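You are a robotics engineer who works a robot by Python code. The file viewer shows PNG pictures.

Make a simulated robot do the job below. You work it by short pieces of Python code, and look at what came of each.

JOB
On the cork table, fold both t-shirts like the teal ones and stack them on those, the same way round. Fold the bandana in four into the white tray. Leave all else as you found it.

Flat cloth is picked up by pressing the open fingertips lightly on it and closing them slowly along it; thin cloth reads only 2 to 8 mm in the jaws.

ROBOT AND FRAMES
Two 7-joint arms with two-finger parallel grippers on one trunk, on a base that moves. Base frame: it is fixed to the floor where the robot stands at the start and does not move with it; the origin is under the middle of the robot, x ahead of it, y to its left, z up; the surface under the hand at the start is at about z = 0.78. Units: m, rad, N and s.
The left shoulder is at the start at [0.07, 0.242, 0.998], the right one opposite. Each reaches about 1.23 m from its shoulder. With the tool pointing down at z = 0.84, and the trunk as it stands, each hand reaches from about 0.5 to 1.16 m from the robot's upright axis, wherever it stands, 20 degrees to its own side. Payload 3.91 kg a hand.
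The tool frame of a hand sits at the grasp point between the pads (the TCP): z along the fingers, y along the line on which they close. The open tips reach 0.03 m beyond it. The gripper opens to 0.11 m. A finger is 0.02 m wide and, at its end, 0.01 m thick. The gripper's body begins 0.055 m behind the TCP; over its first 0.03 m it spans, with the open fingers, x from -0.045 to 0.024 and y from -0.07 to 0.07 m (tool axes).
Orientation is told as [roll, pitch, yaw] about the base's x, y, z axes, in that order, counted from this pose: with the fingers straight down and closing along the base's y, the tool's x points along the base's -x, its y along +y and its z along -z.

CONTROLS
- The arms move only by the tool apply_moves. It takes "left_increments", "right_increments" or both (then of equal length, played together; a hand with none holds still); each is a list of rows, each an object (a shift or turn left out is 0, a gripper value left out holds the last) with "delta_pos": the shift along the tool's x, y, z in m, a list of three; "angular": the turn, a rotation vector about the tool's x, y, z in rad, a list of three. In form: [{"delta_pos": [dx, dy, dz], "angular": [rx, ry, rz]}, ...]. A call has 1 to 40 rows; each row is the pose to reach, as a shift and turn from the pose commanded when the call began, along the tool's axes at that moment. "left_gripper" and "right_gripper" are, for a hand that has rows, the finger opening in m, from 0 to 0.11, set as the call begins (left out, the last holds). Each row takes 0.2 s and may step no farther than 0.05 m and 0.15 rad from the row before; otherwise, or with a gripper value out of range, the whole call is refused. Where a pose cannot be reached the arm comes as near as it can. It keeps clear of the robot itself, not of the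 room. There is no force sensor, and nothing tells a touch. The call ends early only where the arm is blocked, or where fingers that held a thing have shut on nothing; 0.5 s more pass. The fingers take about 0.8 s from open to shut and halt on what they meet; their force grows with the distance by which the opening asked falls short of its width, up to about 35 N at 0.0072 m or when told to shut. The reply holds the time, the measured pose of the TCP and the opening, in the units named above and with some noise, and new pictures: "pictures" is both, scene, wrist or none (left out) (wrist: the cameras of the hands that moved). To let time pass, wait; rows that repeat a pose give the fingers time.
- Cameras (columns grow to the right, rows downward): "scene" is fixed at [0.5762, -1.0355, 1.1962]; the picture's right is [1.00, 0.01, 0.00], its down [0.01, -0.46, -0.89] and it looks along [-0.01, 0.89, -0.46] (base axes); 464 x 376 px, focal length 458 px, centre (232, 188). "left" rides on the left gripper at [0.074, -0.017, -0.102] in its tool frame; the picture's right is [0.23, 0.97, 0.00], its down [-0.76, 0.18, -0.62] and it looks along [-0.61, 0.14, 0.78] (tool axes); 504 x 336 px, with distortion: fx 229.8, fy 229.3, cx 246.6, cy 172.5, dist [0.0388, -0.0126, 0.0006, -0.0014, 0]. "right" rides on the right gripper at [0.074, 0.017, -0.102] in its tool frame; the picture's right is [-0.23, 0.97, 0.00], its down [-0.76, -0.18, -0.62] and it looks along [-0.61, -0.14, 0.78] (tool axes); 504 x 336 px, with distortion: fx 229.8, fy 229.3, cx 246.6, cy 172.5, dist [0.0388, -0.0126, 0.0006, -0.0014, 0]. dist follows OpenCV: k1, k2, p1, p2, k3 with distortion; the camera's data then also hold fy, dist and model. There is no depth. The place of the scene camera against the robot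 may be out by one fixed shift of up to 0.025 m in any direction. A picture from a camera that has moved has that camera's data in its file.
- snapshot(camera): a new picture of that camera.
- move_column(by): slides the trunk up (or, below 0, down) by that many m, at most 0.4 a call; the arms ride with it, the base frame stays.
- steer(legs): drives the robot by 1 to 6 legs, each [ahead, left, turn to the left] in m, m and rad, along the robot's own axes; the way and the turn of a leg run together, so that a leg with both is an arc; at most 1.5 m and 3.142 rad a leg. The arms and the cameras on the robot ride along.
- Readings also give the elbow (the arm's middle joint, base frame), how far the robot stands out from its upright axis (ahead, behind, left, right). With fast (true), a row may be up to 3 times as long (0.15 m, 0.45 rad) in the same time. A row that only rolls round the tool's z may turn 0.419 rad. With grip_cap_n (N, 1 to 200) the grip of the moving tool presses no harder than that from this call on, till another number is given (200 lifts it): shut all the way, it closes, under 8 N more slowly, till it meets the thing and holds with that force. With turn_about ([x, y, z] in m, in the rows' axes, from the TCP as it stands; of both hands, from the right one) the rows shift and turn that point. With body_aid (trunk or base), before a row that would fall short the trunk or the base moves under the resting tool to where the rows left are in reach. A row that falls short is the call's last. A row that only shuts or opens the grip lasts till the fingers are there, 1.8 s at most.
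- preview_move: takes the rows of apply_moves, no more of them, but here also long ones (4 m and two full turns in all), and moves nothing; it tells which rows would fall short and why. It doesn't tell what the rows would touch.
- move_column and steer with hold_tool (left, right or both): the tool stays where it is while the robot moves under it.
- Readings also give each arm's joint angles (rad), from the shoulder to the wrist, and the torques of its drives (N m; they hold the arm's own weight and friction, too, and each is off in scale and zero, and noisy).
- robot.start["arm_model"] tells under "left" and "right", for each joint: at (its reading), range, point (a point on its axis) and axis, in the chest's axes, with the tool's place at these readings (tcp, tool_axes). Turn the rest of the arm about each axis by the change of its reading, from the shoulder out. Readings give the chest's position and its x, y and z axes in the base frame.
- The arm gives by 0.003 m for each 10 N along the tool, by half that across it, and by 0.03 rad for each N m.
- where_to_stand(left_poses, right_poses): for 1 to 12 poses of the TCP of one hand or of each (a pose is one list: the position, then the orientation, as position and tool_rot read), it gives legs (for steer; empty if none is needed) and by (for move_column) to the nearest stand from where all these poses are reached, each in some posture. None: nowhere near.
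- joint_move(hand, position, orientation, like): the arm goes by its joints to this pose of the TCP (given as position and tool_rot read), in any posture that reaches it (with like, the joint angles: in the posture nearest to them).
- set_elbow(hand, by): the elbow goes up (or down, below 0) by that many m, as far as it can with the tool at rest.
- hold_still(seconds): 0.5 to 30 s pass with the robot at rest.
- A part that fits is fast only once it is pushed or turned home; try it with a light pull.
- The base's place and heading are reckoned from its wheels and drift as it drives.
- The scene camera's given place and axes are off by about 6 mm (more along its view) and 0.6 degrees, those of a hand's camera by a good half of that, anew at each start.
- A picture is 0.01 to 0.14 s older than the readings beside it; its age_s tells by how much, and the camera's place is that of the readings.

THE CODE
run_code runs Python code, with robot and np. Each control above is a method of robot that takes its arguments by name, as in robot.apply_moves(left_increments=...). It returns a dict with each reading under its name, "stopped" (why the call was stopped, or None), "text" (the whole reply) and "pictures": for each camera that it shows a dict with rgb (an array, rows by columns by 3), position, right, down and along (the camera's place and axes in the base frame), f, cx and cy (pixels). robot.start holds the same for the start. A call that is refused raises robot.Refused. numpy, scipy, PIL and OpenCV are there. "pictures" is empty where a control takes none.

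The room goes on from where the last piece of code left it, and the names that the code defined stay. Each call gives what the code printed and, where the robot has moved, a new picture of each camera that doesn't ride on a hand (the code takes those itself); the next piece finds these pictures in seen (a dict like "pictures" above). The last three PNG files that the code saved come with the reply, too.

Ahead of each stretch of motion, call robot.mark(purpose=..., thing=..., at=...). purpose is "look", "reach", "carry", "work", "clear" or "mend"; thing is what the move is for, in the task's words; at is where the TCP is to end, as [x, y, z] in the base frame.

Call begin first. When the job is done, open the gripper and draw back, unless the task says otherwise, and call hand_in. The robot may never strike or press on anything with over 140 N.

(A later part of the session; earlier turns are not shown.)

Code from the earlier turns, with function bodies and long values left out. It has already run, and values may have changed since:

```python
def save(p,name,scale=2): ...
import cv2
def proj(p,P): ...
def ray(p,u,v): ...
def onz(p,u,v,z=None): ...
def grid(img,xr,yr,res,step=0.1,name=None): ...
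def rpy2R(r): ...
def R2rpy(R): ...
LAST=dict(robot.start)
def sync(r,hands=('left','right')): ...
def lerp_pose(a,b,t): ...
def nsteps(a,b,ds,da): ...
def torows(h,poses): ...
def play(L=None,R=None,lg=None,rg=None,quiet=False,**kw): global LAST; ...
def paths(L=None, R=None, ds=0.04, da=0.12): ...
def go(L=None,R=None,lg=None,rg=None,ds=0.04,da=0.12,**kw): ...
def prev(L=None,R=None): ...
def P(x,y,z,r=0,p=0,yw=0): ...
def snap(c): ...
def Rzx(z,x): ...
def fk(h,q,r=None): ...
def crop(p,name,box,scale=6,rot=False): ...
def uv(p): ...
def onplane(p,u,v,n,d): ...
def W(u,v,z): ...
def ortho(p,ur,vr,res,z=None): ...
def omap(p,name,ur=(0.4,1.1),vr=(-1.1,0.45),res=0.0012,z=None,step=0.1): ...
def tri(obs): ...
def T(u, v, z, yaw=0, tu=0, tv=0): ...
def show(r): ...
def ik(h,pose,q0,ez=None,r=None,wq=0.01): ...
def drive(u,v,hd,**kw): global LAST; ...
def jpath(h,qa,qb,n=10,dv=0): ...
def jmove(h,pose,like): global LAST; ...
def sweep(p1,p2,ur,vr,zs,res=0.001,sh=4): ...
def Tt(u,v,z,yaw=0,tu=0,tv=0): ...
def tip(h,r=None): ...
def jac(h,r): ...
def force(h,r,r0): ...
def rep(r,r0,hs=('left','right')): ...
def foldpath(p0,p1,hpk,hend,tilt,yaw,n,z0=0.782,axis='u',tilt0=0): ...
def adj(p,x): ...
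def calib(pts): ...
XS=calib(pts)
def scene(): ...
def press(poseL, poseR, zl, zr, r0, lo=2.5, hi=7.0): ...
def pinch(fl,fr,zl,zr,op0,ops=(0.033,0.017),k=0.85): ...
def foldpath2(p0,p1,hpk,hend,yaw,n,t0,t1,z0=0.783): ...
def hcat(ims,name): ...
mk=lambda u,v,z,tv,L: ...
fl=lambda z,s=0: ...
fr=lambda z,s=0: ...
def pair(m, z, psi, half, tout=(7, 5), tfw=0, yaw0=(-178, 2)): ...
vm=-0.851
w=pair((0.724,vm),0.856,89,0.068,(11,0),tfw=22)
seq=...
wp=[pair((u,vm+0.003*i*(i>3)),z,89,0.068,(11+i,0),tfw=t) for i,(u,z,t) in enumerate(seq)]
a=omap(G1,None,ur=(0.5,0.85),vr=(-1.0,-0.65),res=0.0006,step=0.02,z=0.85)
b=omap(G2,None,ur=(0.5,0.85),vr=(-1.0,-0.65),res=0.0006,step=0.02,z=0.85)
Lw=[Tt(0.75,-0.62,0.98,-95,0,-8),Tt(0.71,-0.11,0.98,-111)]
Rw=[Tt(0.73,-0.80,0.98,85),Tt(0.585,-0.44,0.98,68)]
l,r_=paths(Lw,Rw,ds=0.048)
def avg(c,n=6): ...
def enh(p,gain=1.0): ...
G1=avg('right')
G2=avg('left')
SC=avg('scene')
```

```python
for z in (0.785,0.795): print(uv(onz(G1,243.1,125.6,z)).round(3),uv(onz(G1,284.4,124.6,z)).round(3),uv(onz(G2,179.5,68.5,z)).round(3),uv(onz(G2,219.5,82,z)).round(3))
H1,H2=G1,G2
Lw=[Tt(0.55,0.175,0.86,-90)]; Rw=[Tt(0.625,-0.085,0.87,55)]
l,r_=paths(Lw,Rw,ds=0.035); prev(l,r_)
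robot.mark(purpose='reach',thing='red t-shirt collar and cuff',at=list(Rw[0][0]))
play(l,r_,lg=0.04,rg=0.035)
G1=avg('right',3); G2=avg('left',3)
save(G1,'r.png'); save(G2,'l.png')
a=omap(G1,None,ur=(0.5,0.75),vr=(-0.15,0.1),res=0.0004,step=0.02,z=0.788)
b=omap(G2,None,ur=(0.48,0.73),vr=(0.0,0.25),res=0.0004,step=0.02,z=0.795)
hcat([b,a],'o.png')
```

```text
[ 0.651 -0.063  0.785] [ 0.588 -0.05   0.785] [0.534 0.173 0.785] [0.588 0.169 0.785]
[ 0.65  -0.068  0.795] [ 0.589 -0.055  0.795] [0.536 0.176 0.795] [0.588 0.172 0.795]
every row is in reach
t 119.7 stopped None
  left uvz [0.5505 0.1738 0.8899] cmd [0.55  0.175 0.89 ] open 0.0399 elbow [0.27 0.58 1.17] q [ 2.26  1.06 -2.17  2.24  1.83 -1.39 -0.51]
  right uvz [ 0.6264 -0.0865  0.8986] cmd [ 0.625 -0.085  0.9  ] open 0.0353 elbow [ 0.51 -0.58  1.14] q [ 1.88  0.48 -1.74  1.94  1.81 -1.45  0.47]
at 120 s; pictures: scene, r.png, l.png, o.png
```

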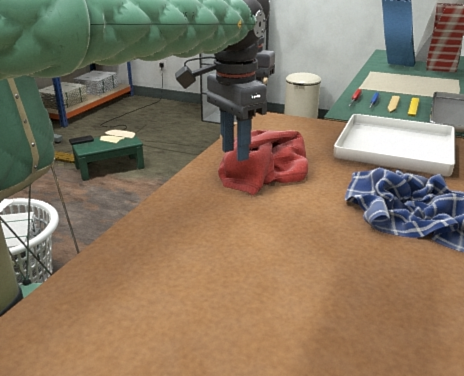

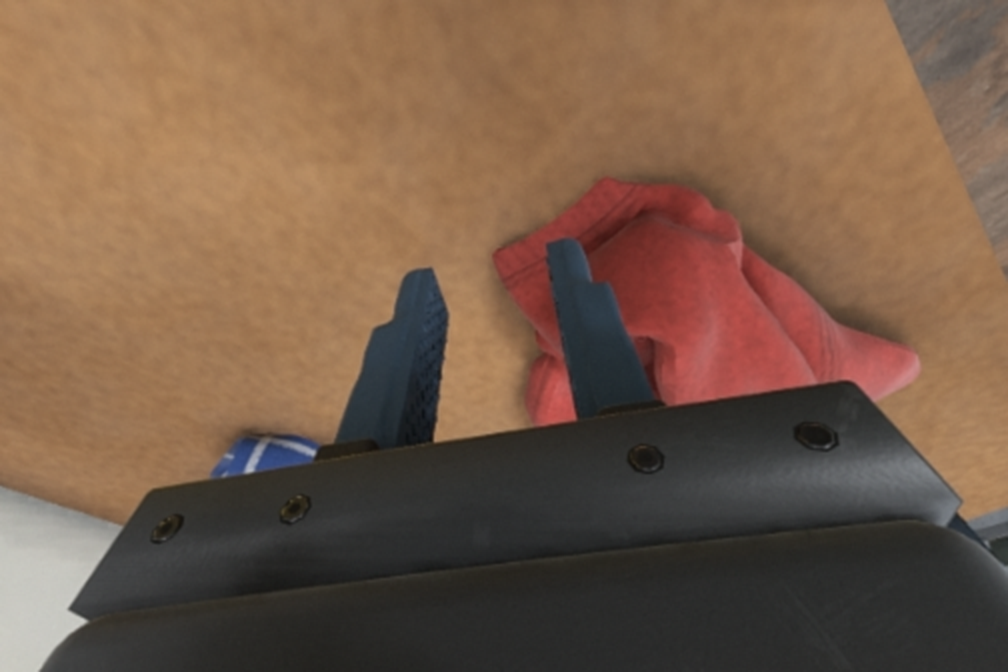

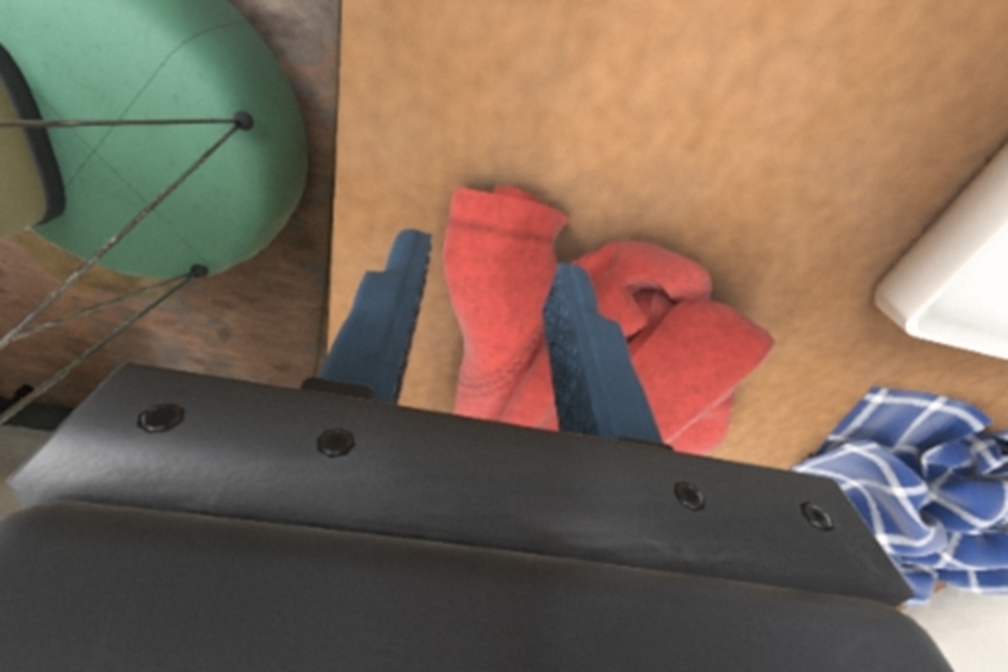

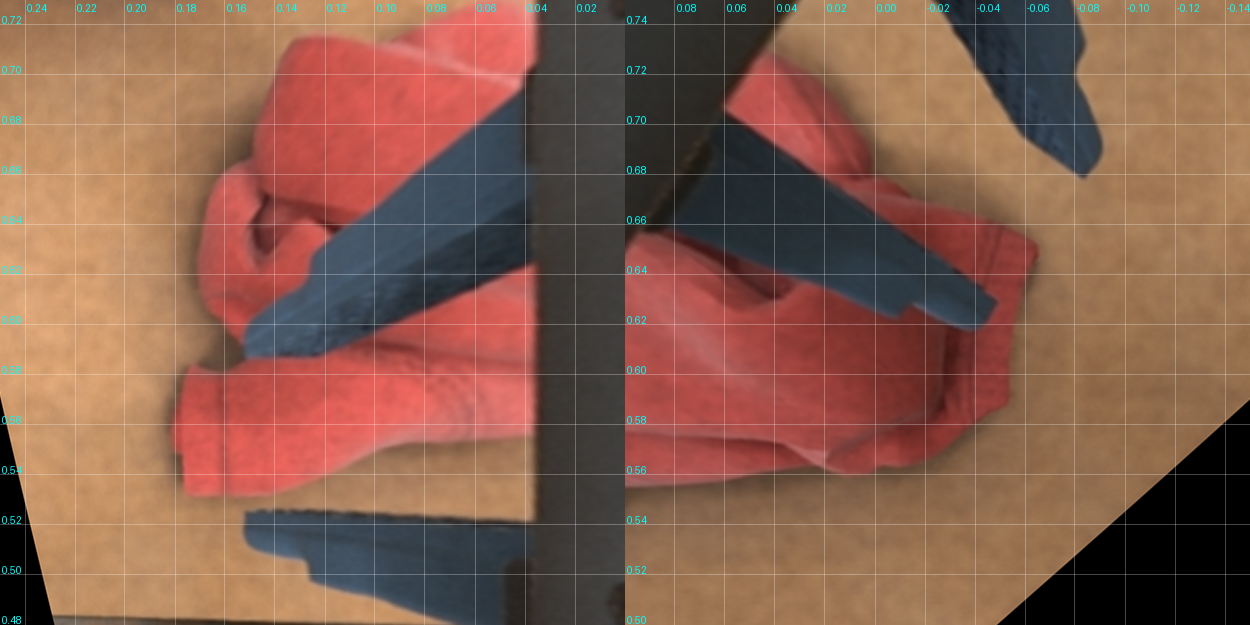

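```python
gl=(0.546,0.163); gr=(0.642,-0.051)
fl=lambda z,s=0: Tt(gl[0]+s,gl[1],z,-90)
fr=lambda z,s=0: Tt(gr[0],gr[1]+s,z,170,0,2)
l,r_=paths([fl(0.84),fl(0.80)],[Tt(0.64,-0.06,0.85,170,0,2),fr(0.80)],ds=[0.03,0.015],da=0.148); print(len(l)); prev(l,r_)
r0=play(l,r_,lg=0.04,rg=0.035,quiet=True); rep(r0,r0)
zl,zr=press(fl,fr,0.7805,0.7815,r0)
G1=snap('right'); G2=snap('left')
crop(G1,'r.png',(150,60,360,200),5); crop(G2,'l.png',(150,60,360,200),5)
```

```text
18
every row is in reach
left tip [0.5465 0.1615 0.8007] lag [ 0.5 -1.5  0.7] F [ 0.  0. -0.] open 0.0399 [ 26.9 -12.2  11.4  -4.1]
right tip [ 0.6434 -0.0525  0.7993] lag [ 1.4 -1.5 -0.7] F [ 0.  0. -0.] open 0.0353 [49.2  1.3 18.5 -2.8]
left tip [0.5466 0.1614 0.7843] lag [ 0.6 -1.6  3.8] F [0.6 0.3 9.6] open 0.0399 [ 21.2 -11.5   8.2  -3.1]
right tip [ 0.6433 -0.0525  0.7839] lag [ 1.3 -1.5  2.4] F [ 0.1 -0.2  8.6] open 0.0353 [43.9  0.9 14.2 -2.4]
at 125 s; pictures: scene, r.png, l.png
```

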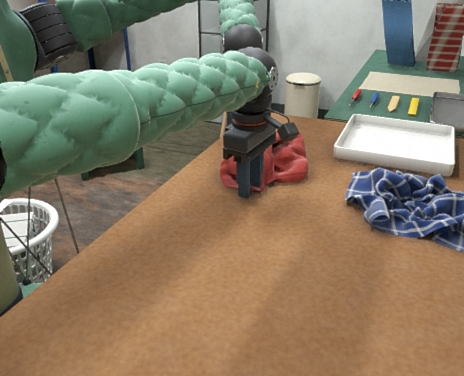

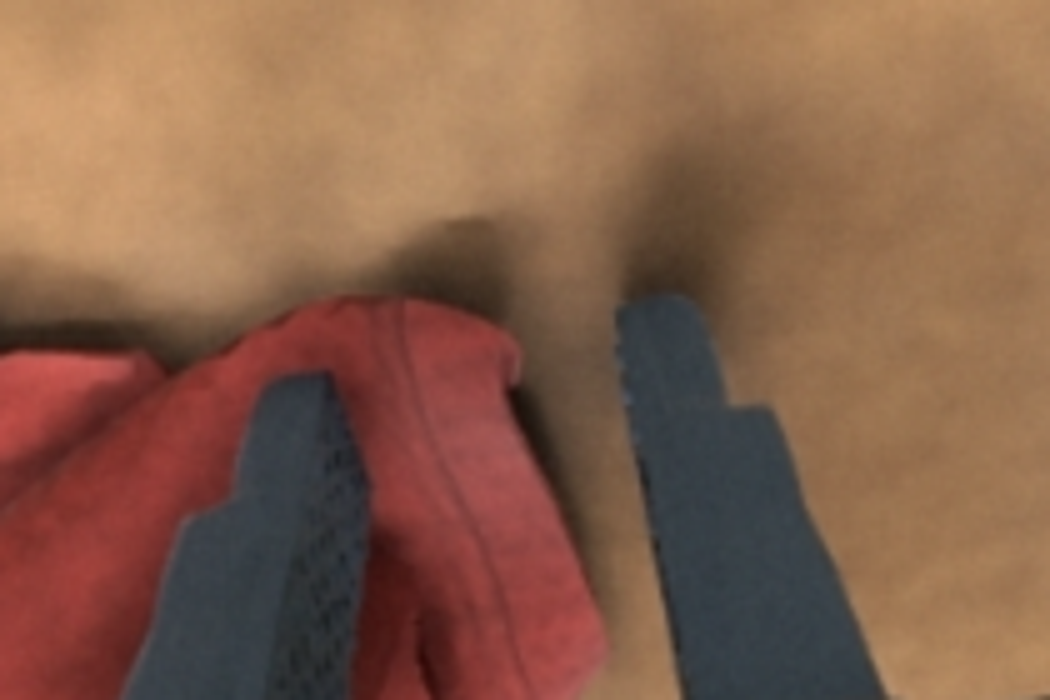

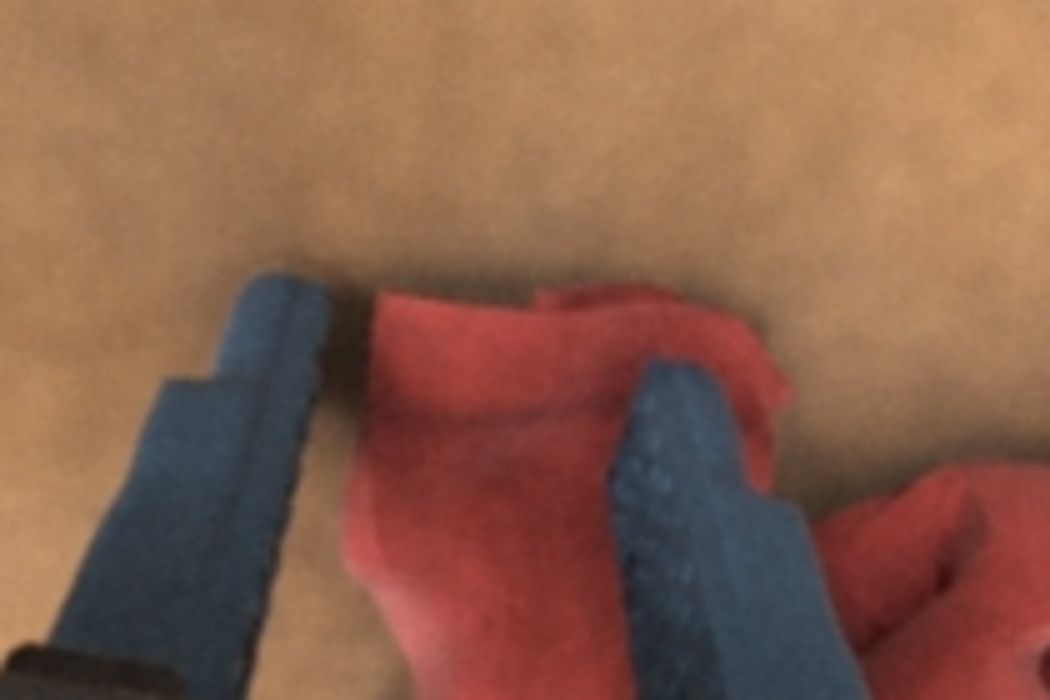

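```python
zl+=0.0015; zr+=0.001
r=go([fl(zl,0.006)],[fr(zr,0.005)],lg=0.026,rg=0.024,quiet=True)
r=go([fl(zl,0.011)],[fr(zr,0.010)],lg=0.014,rg=0.013,quiet=True)
r=play([fl(zl,0.015)]*2,[fr(zr,0.014)]*2,lg=0,rg=0,quiet=True); print(r['left_opening'],r['right_opening'])
if min(r['left_opening'],r['right_opening'])>0.0012:
    Lw=[Tt(0.555,0.155,0.84,-90),Tt(0.55,0.08,1.0,-90),Tt(0.53,-0.02,1.2,-90)]
    Rw=[Tt(0.635,-0.06,0.84,160),Tt(0.59,-0.17,1.0,125),Tt(0.53,-0.29,1.2,90)]
    l,r_=paths(Lw,Rw,ds=[0.02,0.035,0.035]); prev(l,r_)
    robot.mark(purpose='work',thing='red t-shirt: lift and open out',at=list(Lw[-1][0]))
    play(l,r_)
SC=scene(); G1=snap('right'); G2=snap('left')
save(SC,'s.png');save(G1,'r.png'); save(G2,'l.png')
```

```text
0.0042 0.0028
every row is in reach
t 132.3 stopped None
  left uvz [ 0.529  -0.0219  1.2299] cmd [ 0.53 -0.02  1.23] open 0.0042 elbow [0.31 0.43 1.34] q [ 2.48  0.66 -1.8   1.91  2.34 -1.68 -0.37]
  right uvz [ 0.5299 -0.2932  1.2293] cmd [ 0.53 -0.29  1.23] open 0.0028 elbow [ 0.34 -0.73  1.25] q [ 2.26  0.81 -1.53  1.94  2.22 -1.88 -0.33]
at 133 s; pictures: scene, s.png, r.png, l.png
```

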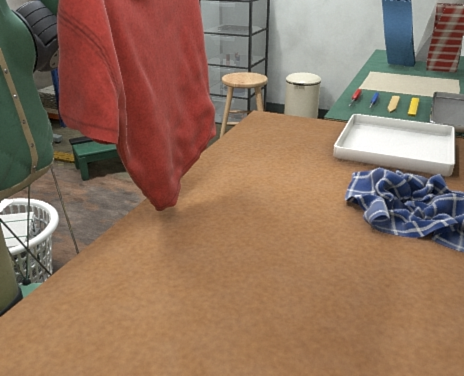

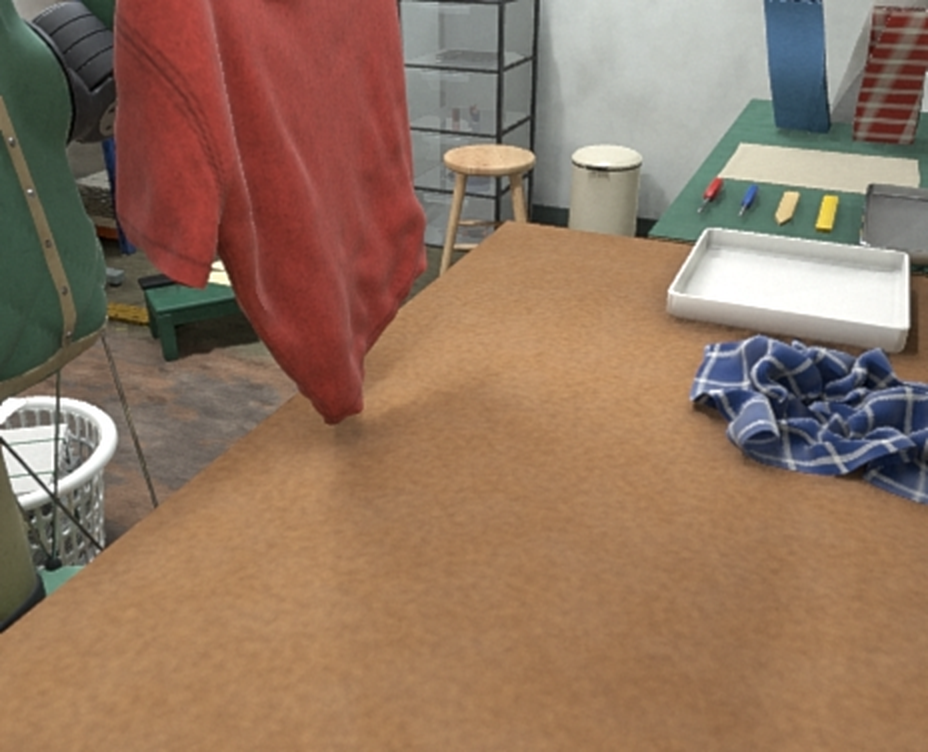

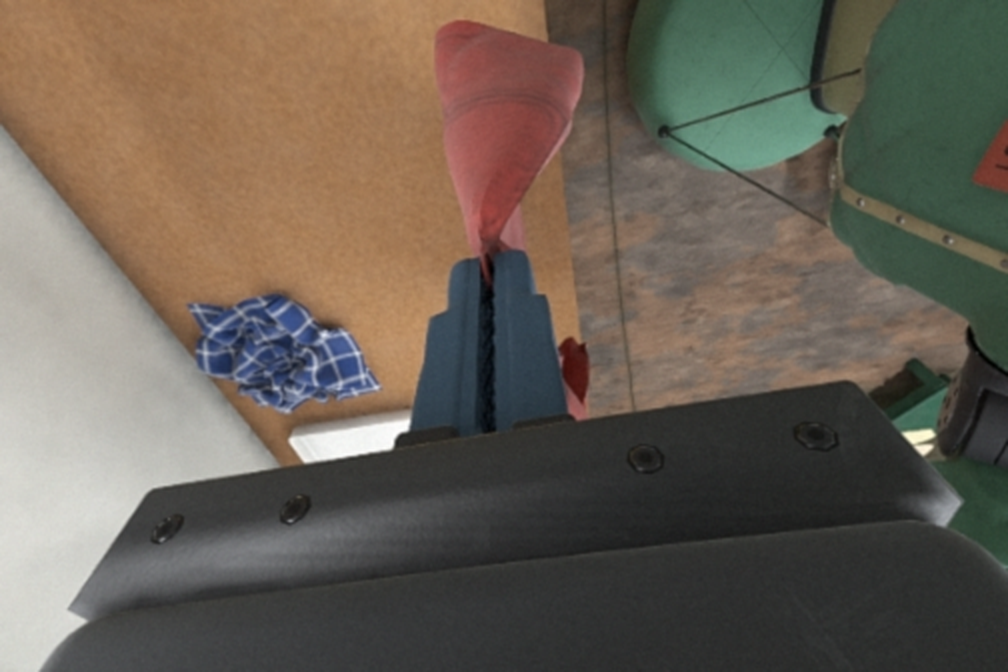

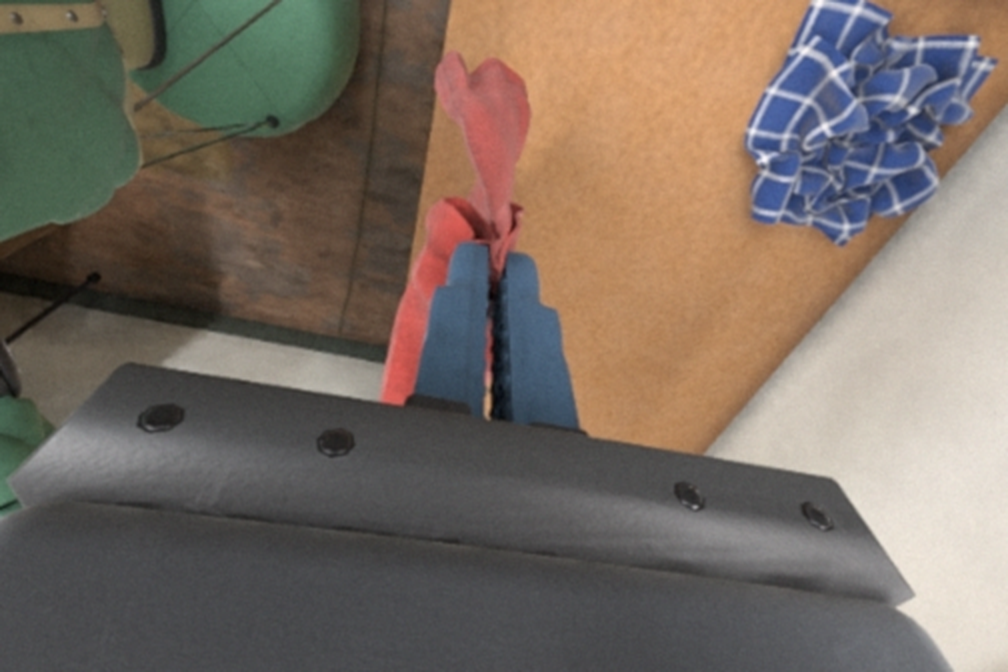

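```python
robot.mark(purpose='carry',thing='red t-shirt',at=list(W(0.5,-0.6,1.3)))
go([Tt(0.50,-0.02,1.235,-90)],[Tt(0.50,-0.295,1.27,90)],ds=0.025)
r=drive(-0.02,-0.17,-21.5)
print(tip('left'),tip('right'))
def lay_path():
    Lw=[Tt(0.60,-0.37,1.21,-135,10,-25),Tt(0.72,-0.53,1.20,-170,5,-42),Tt(0.772,-0.655,1.20,-192,-5,-42)]
    Rw=[Tt(0.45,-0.575,1.275,45,8,0),Tt(0.47,-0.60,1.275,10,12,0),Tt(0.50,-0.60,1.272,-12,12,0)]
    return Lw,Rw
Lw,Rw=lay_path()
l,r_=paths(Lw,Rw,ds=0.03,da=0.11); print(len(l)); prev(l,r_)
for h,pp in (('left',l),('right',r_)):
    q=np.array(LAST[h+'_joint angles'])
    for p in pp[1::2]:
        q,pts,e=ik(h,p,q); print(h,'elb',uv(pts[3]).round(2),'wr',uv(pts[5]).round(3),round(e,3))
print([round(np.linalg.norm(a[0]+0.03*a[1][:,2]-b[0]-0.03*b[1][:,2]),3) for a,b in zip(l,r_)])
```

```text
t 134.1 stopped None
  left uvz [ 0.4992 -0.022   1.2648] cmd [ 0.5   -0.02   1.265] open 0.0042 elbow [0.3  0.43 1.36] q [ 2.52  0.66 -1.77  1.9   2.39 -1.72 -0.35]
  right uvz [ 0.4999 -0.2982  1.299 ] cmd [ 0.5   -0.295  1.3  ] open 0.0028 elbow [ 0.31 -0.72  1.29] q [ 2.39  0.8  -1.56  1.87  2.33 -1.93 -0.34]
leg [0.026651129302814436, -0.04959981661137783, -0.37849157835756175]
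t 136.2 stopped None
  left uvz [ 0.512  -0.2888  1.2647] cmd [ 0.512  -0.2888  1.2647] open 0.0038 elbow [0.5  0.21 1.36] q [ 2.52  0.66 -1.77  1.9   2.39 -1.72 -0.35]
  right uvz [ 0.4074 -0.5446  1.2987] cmd [ 0.4074 -0.5446  1.2987] open 0.0028 elbow [ 0.07 -0.86  1.29] q [ 2.39  0.8  -1.56  1.87  2.33 -1.93 -0.34]
base [-0.02  -0.169  0.   ] -22.503158666047224 [0.6, 0.27, 0.63, 0.69]
[ 0.51189879 -0.28873786  1.23470006] [ 0.40748044 -0.54445599  1.26870024]
18
every row is in reach
left elb [0.52 0.2  1.34] wr [ 0.525 -0.286  1.443] 0.0
left elb [0.53 0.21 1.32] wr [ 0.542 -0.282  1.427] 0.0
left elb [0.55 0.21 1.3 ] wr [ 0.563 -0.278  1.406] 0.0
left elb [0.57 0.18 1.28] wr [ 0.599 -0.306  1.394] 0.0
left elb [0.59 0.15 1.26] wr [ 0.639 -0.336  1.382] 0.0
left elb [0.61 0.11 1.24] wr [ 0.681 -0.367  1.369] 0.0
left elb [0.63 0.06 1.22] wr [ 0.72  -0.407  1.363] 0.0
left elb [0.64 0.   1.21] wr [ 0.755 -0.457  1.362] 0.0
left elb [ 0.63 -0.06  1.19] wr [ 0.789 -0.508  1.363] 0.0
right elb [ 0.07 -0.86  1.29] wr [ 0.411 -0.556  1.491] 0.0
right elb [ 0.07 -0.86  1.29] wr [ 0.415 -0.566  1.492] 0.0
right elb [ 0.06 -0.86  1.29] wr [ 0.419 -0.575  1.493] 0.0
right elb [ 0.06 -0.86  1.29] wr [ 0.421 -0.583  1.492] 0.0
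right elb [ 0.05 -0.86  1.3 ] wr [ 0.422 -0.59   1.491] 0.0
right elb [ 0.04 -0.86  1.3 ] wr [ 0.424 -0.597  1.491] 0.0
right elb [ 0.04 -0.86  1.3 ] wr [ 0.43 -0.6   1.49] 0.0
right elb [ 0.05 -0.85  1.31] wr [ 0.442 -0.6    1.488] 0.0
right elb [ 0.05 -0.85  1.32] wr [ 0.454 -0.6    1.487] 0.0
[np.float64(0.274), np.float64(0.271), np.float64(0.268), np.float64(0.266), np.float64(0.264), np.float64(0.262), np.float64(0.257), np.float64(0.254), np.float64(0.253), np.float64(0.254), np.float64(0.257), np.float64(0.263), np.float64(0.27), np.float64(0.269), np.float64(0.27), np.float64(0.273), np.float64(0.279), np.float64(0.287)]
at 136 s; pictures: scene
```

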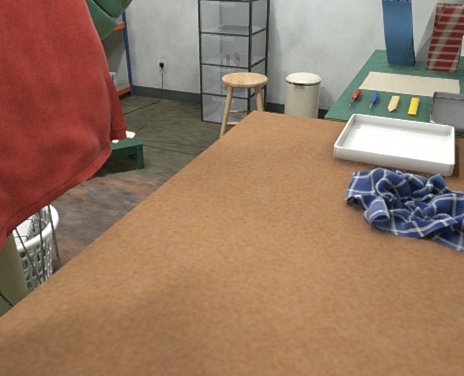

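```python
play(l[:9],r_[:9])
e=uv(np.array(LAST['left_elbow']))
if e[2]<1.35 and not LAST['stopped']: play(l[9:],r_[9:])
SC=scene(); G1=snap('right'); G2=snap('left')
save(SC,'s.png');save(G1,'r.png'); save(G2,'l.png')
```

```text
t 142.5 stopped None
  left uvz [ 0.6494 -0.4238  1.2301] cmd [ 0.6475 -0.4228  1.2305] open 0.0038 elbow [0.58 0.17 1.27] q [ 2.24  0.65 -1.64  1.8   1.99 -1.2  -1.02]
  right uvz [ 0.4551 -0.5863  1.3039] cmd [ 0.4535 -0.5857  1.3046] open 0.0028 elbow [ 0.05 -0.86  1.3 ] q [ 2.45  0.82 -1.67  1.82  2.19 -1.8   0.16]
t 145.5 stopped None
  left uvz [ 0.7758 -0.6364  1.2216] cmd [ 0.7744 -0.635   1.2222] open 0.0038 elbow [ 0.63 -0.06  1.2 ] q [ 1.95  0.28 -1.46  1.16  2.08 -1.21 -2.03]
  right uvz [ 0.4949 -0.6004  1.3002] cmd [ 0.4938 -0.6     1.3013] open 0.0028 elbow [ 0.05 -0.85  1.32] q [ 2.51  0.78 -1.8   1.77  2.17 -1.7   0.81]
at 146 s; pictures: scene, s.png, r.png, l.png
```

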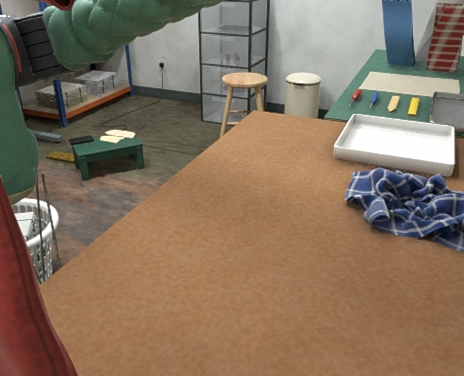

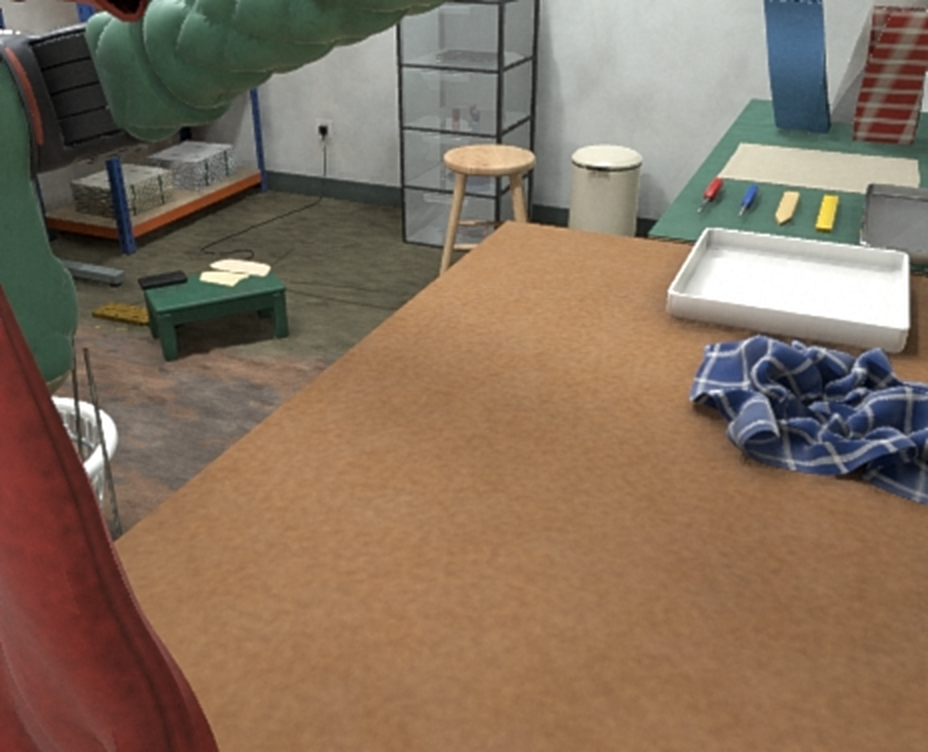

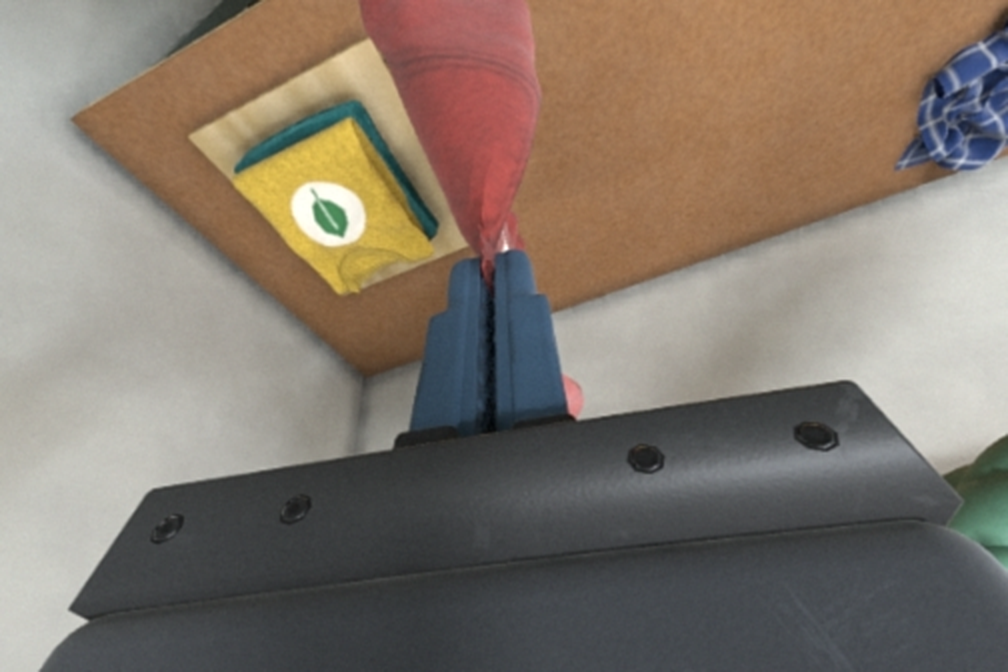

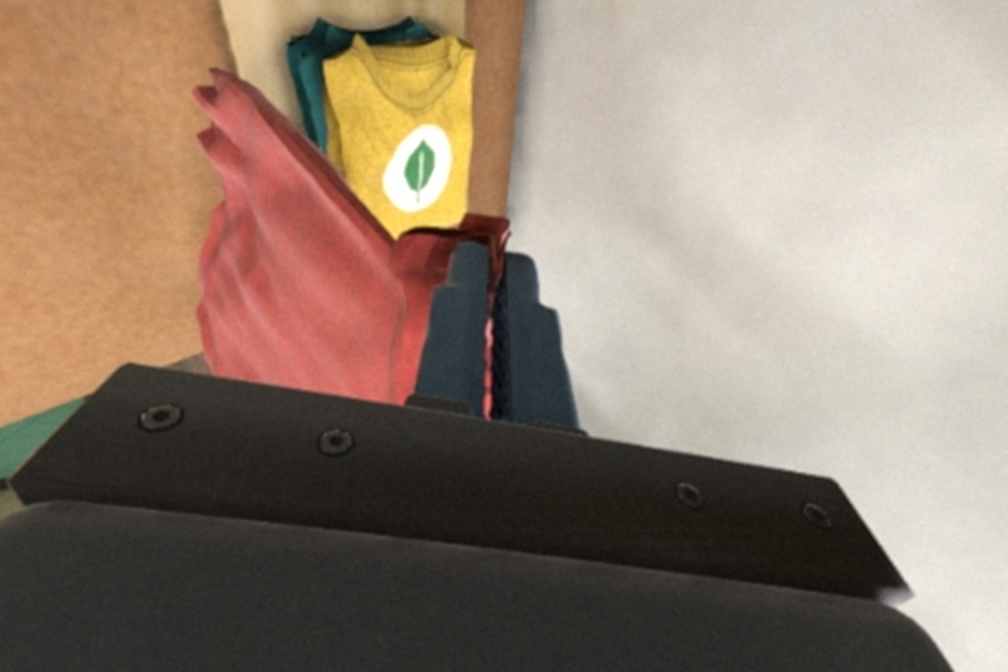

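```python
KP=np.array([[0.125,s*0.04,-0.10] for s in (-1,1)]+[[0.115,s*0.04,-0.15] for s in (-1,1)]+[[0.085,s*0.04,-0.085] for s in (-1,1)]+[[a,b*0.078,c] for a in (-0.052,0.03) for b in (-1,1) for c in (-0.055,-0.11)])
def ext(poses):
    A=[]
    for p,R in poses:
        A+=[uv(p+R@k) for k in KP]
        w=uv(p+R@np.array([0,0,-0.19])); A+=[w+d for d in 0.062*np.vstack([np.eye(3),-np.eye(3)])]
    A=np.array(A); sh=A[A[:,0]>0.64]
    return 'umax %.3f vmin %.3f zmin %.3f ztop(shelf) %.3f'%(A[:,0].max(),A[:,1].min(),A[:,2].min(),sh[:,2].max() if len(sh) else 0)
Lw=[Tt(0.80,-0.60,1.165,-192,0,-40),Tt(0.875,-0.43,1.00,-195,12,-34),Tt(0.94,-0.27,0.85,-198,24,-27),Tt(0.955,-0.225,0.815,-198,27,-25)]
Rw=[Tt(0.53,-0.535,1.23,-13,10,0),Tt(0.61,-0.34,1.03,-16,6,-8),Tt(0.68,-0.16,0.86,-20,0,-20),Tt(0.693,-0.11,0.815,-20,0,-24)]
l,r_=paths(Lw,Rw,ds=0.03,da=0.11); print(len(l),ext(l),ext(r_)); prev(l,r_)
robot.mark(purpose='work',thing='red t-shirt: lay flat',at=list(Lw[-1][0]))
play(l,r_)
SC=scene(); G1=snap('right'); G2=snap('left')
save(SC,'s.png');save(G1,'r.png'); save(G2,'l.png')
```

```text
25 umax 1.015 vmin -0.643 zmin 0.835 ztop(shelf) 1.415 umax 0.769 vmin -0.666 zmin 0.859 ztop(shelf) 1.247
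every row is in reach
t 154.1 stopped None
  left uvz [ 0.944  -0.2132  0.8384] cmd [ 0.9418 -0.2128  0.839 ] open 0.0038 elbow [0.6  0.3  1.05] q [ 1.76  0.97 -1.83  1.73  1.35 -0.87 -2.19]
  right uvz [ 0.6945 -0.0987  0.8406] cmd [ 0.693  -0.0978  0.8424] open 0.0028 elbow [ 0.45 -0.42  1.21] q [ 2.04 -0.29 -1.99  1.44  1.95 -1.52  1.51]
at 154 s; pictures: scene, s.png, r.png, l.png
```

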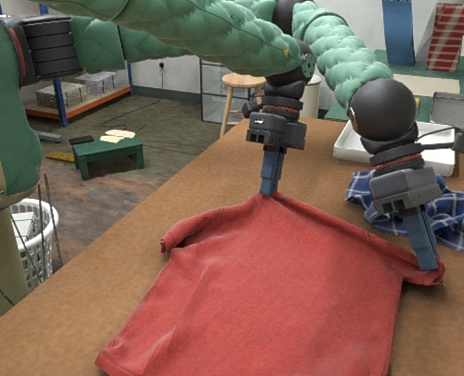

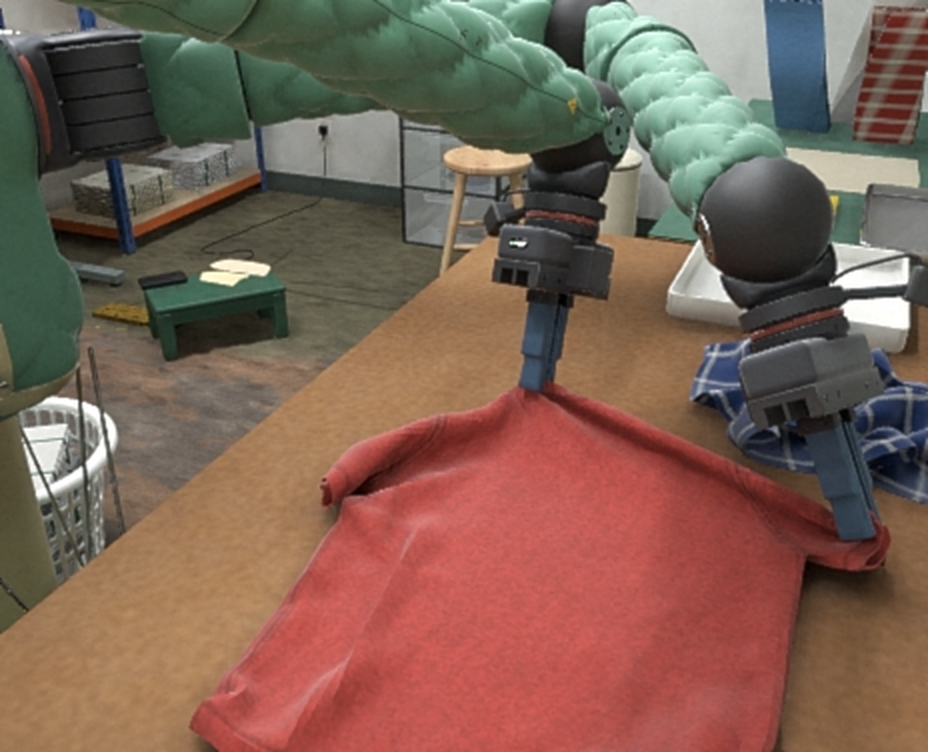

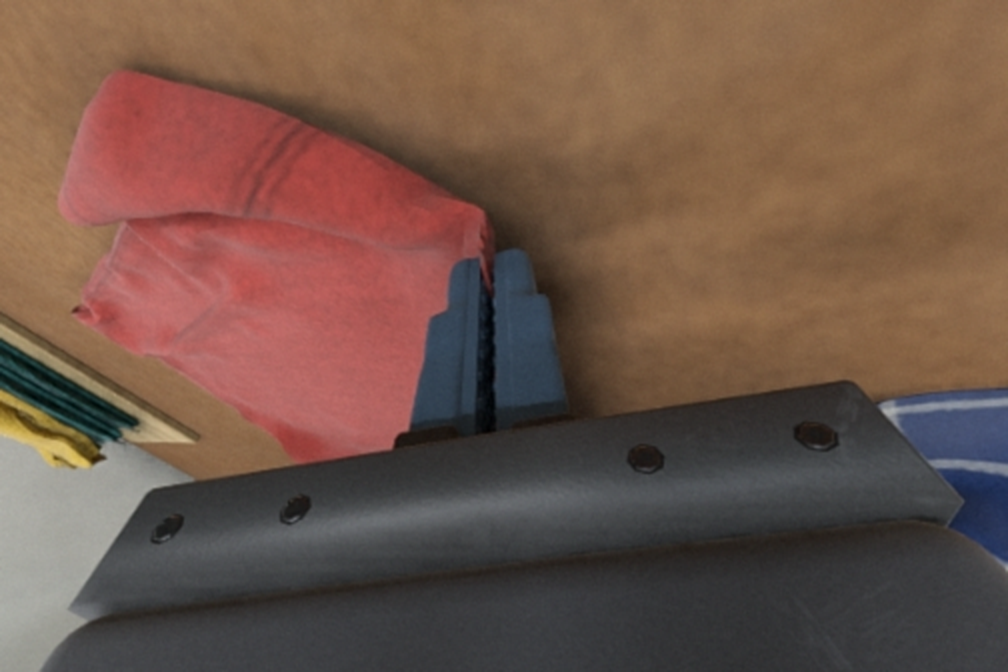

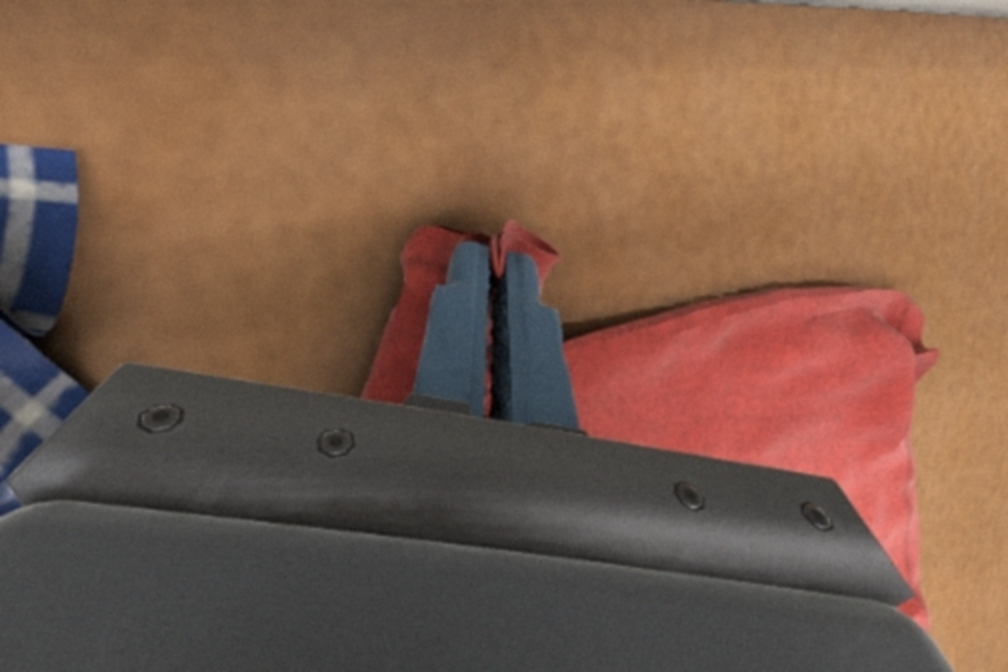

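```python
SC=avg('scene')
crop(enh(SC),'s.png',(140,170,464,376),4)
print(proj(SC,W(*tip('left'))),proj(SC,W(*tip('right'))))
omap(SC,'o.png',ur=(0.42,1.08),vr=(-0.65,0.1),res=0.0008,step=0.05,z=0.786)
```

```text
[436.09565254 271.88410081] [269.31551276 197.62212929]
at 154 s; pictures: s.png, o.png
```

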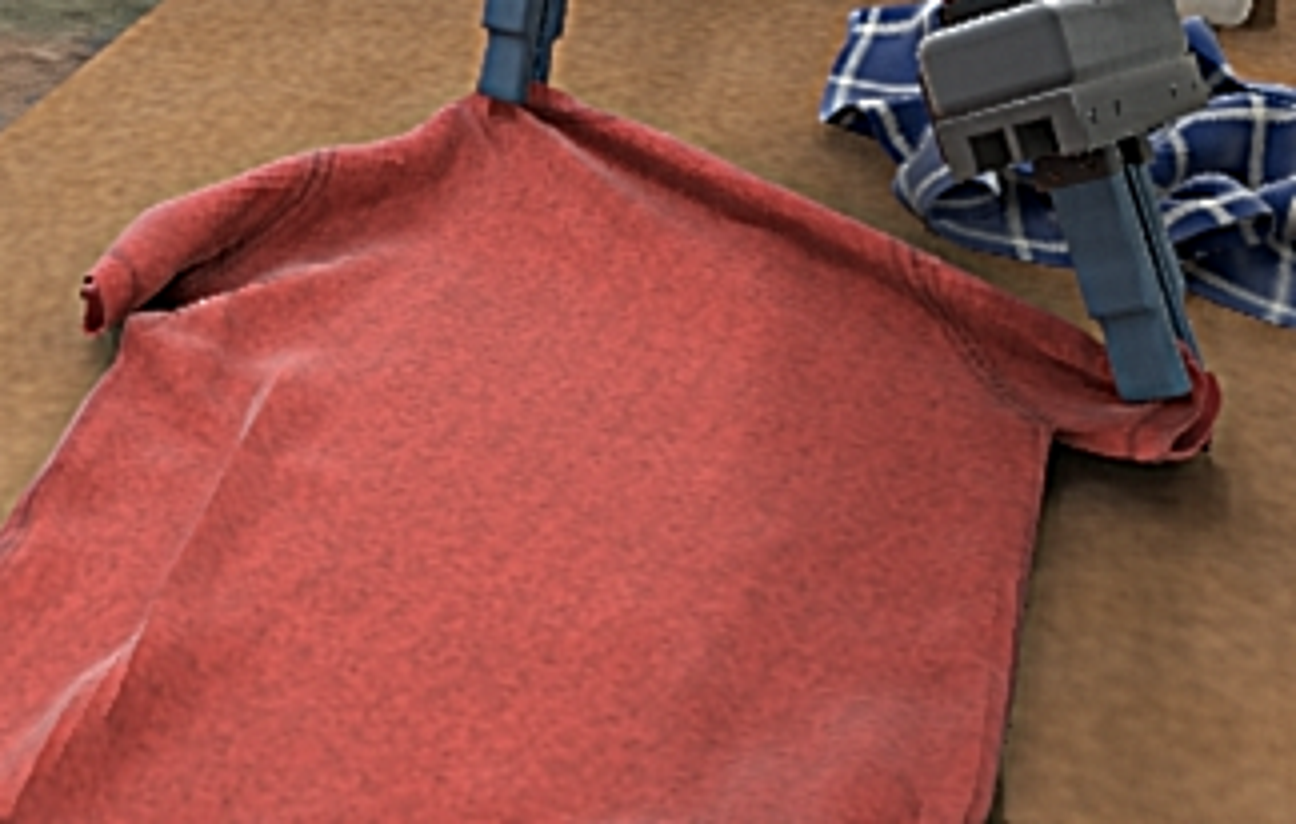

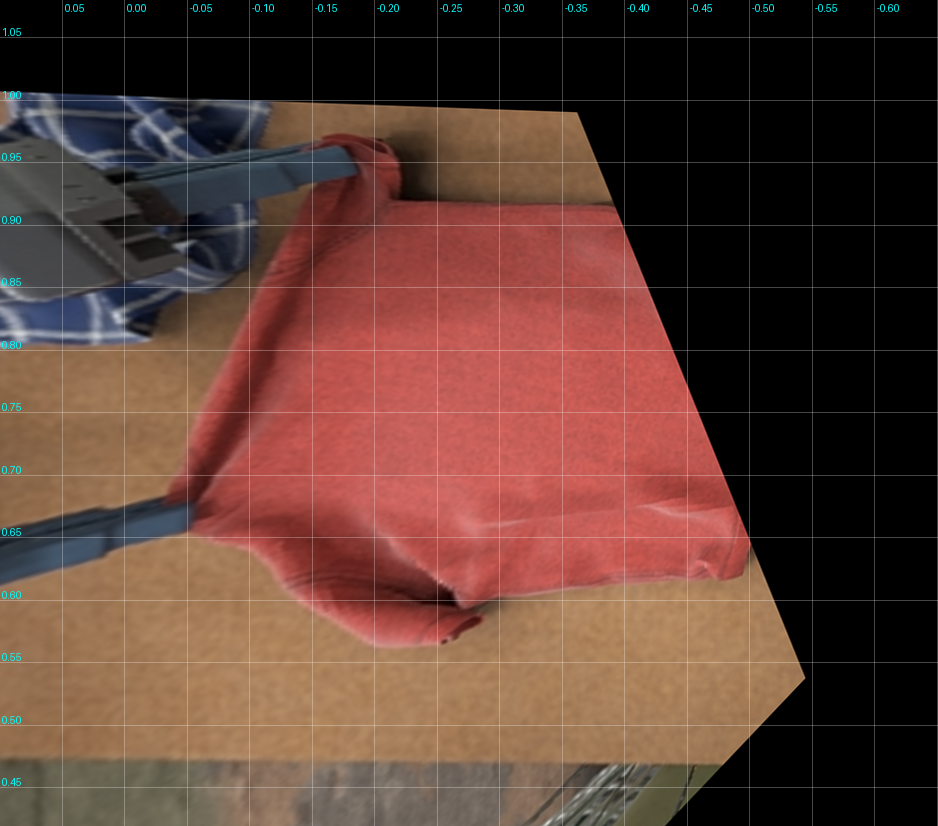

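```python
robot.mark(purpose='clear',thing='red t-shirt',at=list(W(0.93,-0.22,0.93)))
Lp=[Tt(0.955,-0.225,0.815,-198,27,-25)]*2+[Tt(0.95,-0.215,0.825,-198,27,-24),Tt(0.94,-0.205,0.85,-196,25,-20),Tt(0.925,-0.21,0.885,-194,22,-15)]
Rp=[Tt(0.693,-0.11,0.815,-20,0,-24)]*2+[Tt(0.694,-0.10,0.825,-20,0,-24),Tt(0.694,-0.09,0.85,-18,0,-20),Tt(0.68,-0.10,0.885,-14,0,-14)]
play(Lp,Rp,lg=0.035,rg=0.035,quiet=True)
Lw=[Tt(0.89,-0.30,0.95,-185,8,-5),Tt(0.89,-0.42,0.96,-180,3,0)]
Rw=[Tt(0.62,-0.24,0.95,-5,0,-4),Tt(0.59,-0.42,0.96,0,0,0)]
l,r_=paths(Lw,Rw,ds=0.045); print(ext(l)); prev(l,r_)
robot.mark(purpose='reach',thing='red t-shirt hem corners',at=list(Lw[-1][0]))
play(l,r_,lg=0.045,rg=0.045)
SC=scene(); G1=snap('right'); G2=snap('left')
save(SC,'s.png')
omap(G1,'o1.png',ur=(0.5,1.05),vr=(-0.7,0.0),res=0.0007,step=0.05,z=0.786)
omap(G2,'o2.png',ur=(0.5,1.05),vr=(-0.7,0.0),res=0.0007,step=0.05,z=0.786)
```

```text
umax 1.008 vmin -0.498 zmin 0.950 ztop(shelf) 1.242
every row is in reach
t 158.7 stopped None
  left uvz [ 0.8905 -0.4214  0.9905] cmd [ 0.8884 -0.42    0.99  ] open 0.0451 elbow [0.65 0.03 1.16] q [ 1.92  0.45 -1.79  1.29  1.83 -1.57 -1.95]
  right uvz [ 0.5911 -0.4214  0.9889] cmd [ 0.59 -0.42  0.99] open 0.0448 elbow [ 0.26 -0.8   1.22] q [ 2.07  0.52 -1.78  1.93  1.98 -1.46  0.96]
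at 159 s; pictures: scene, s.png, o1.png, o2.png
```

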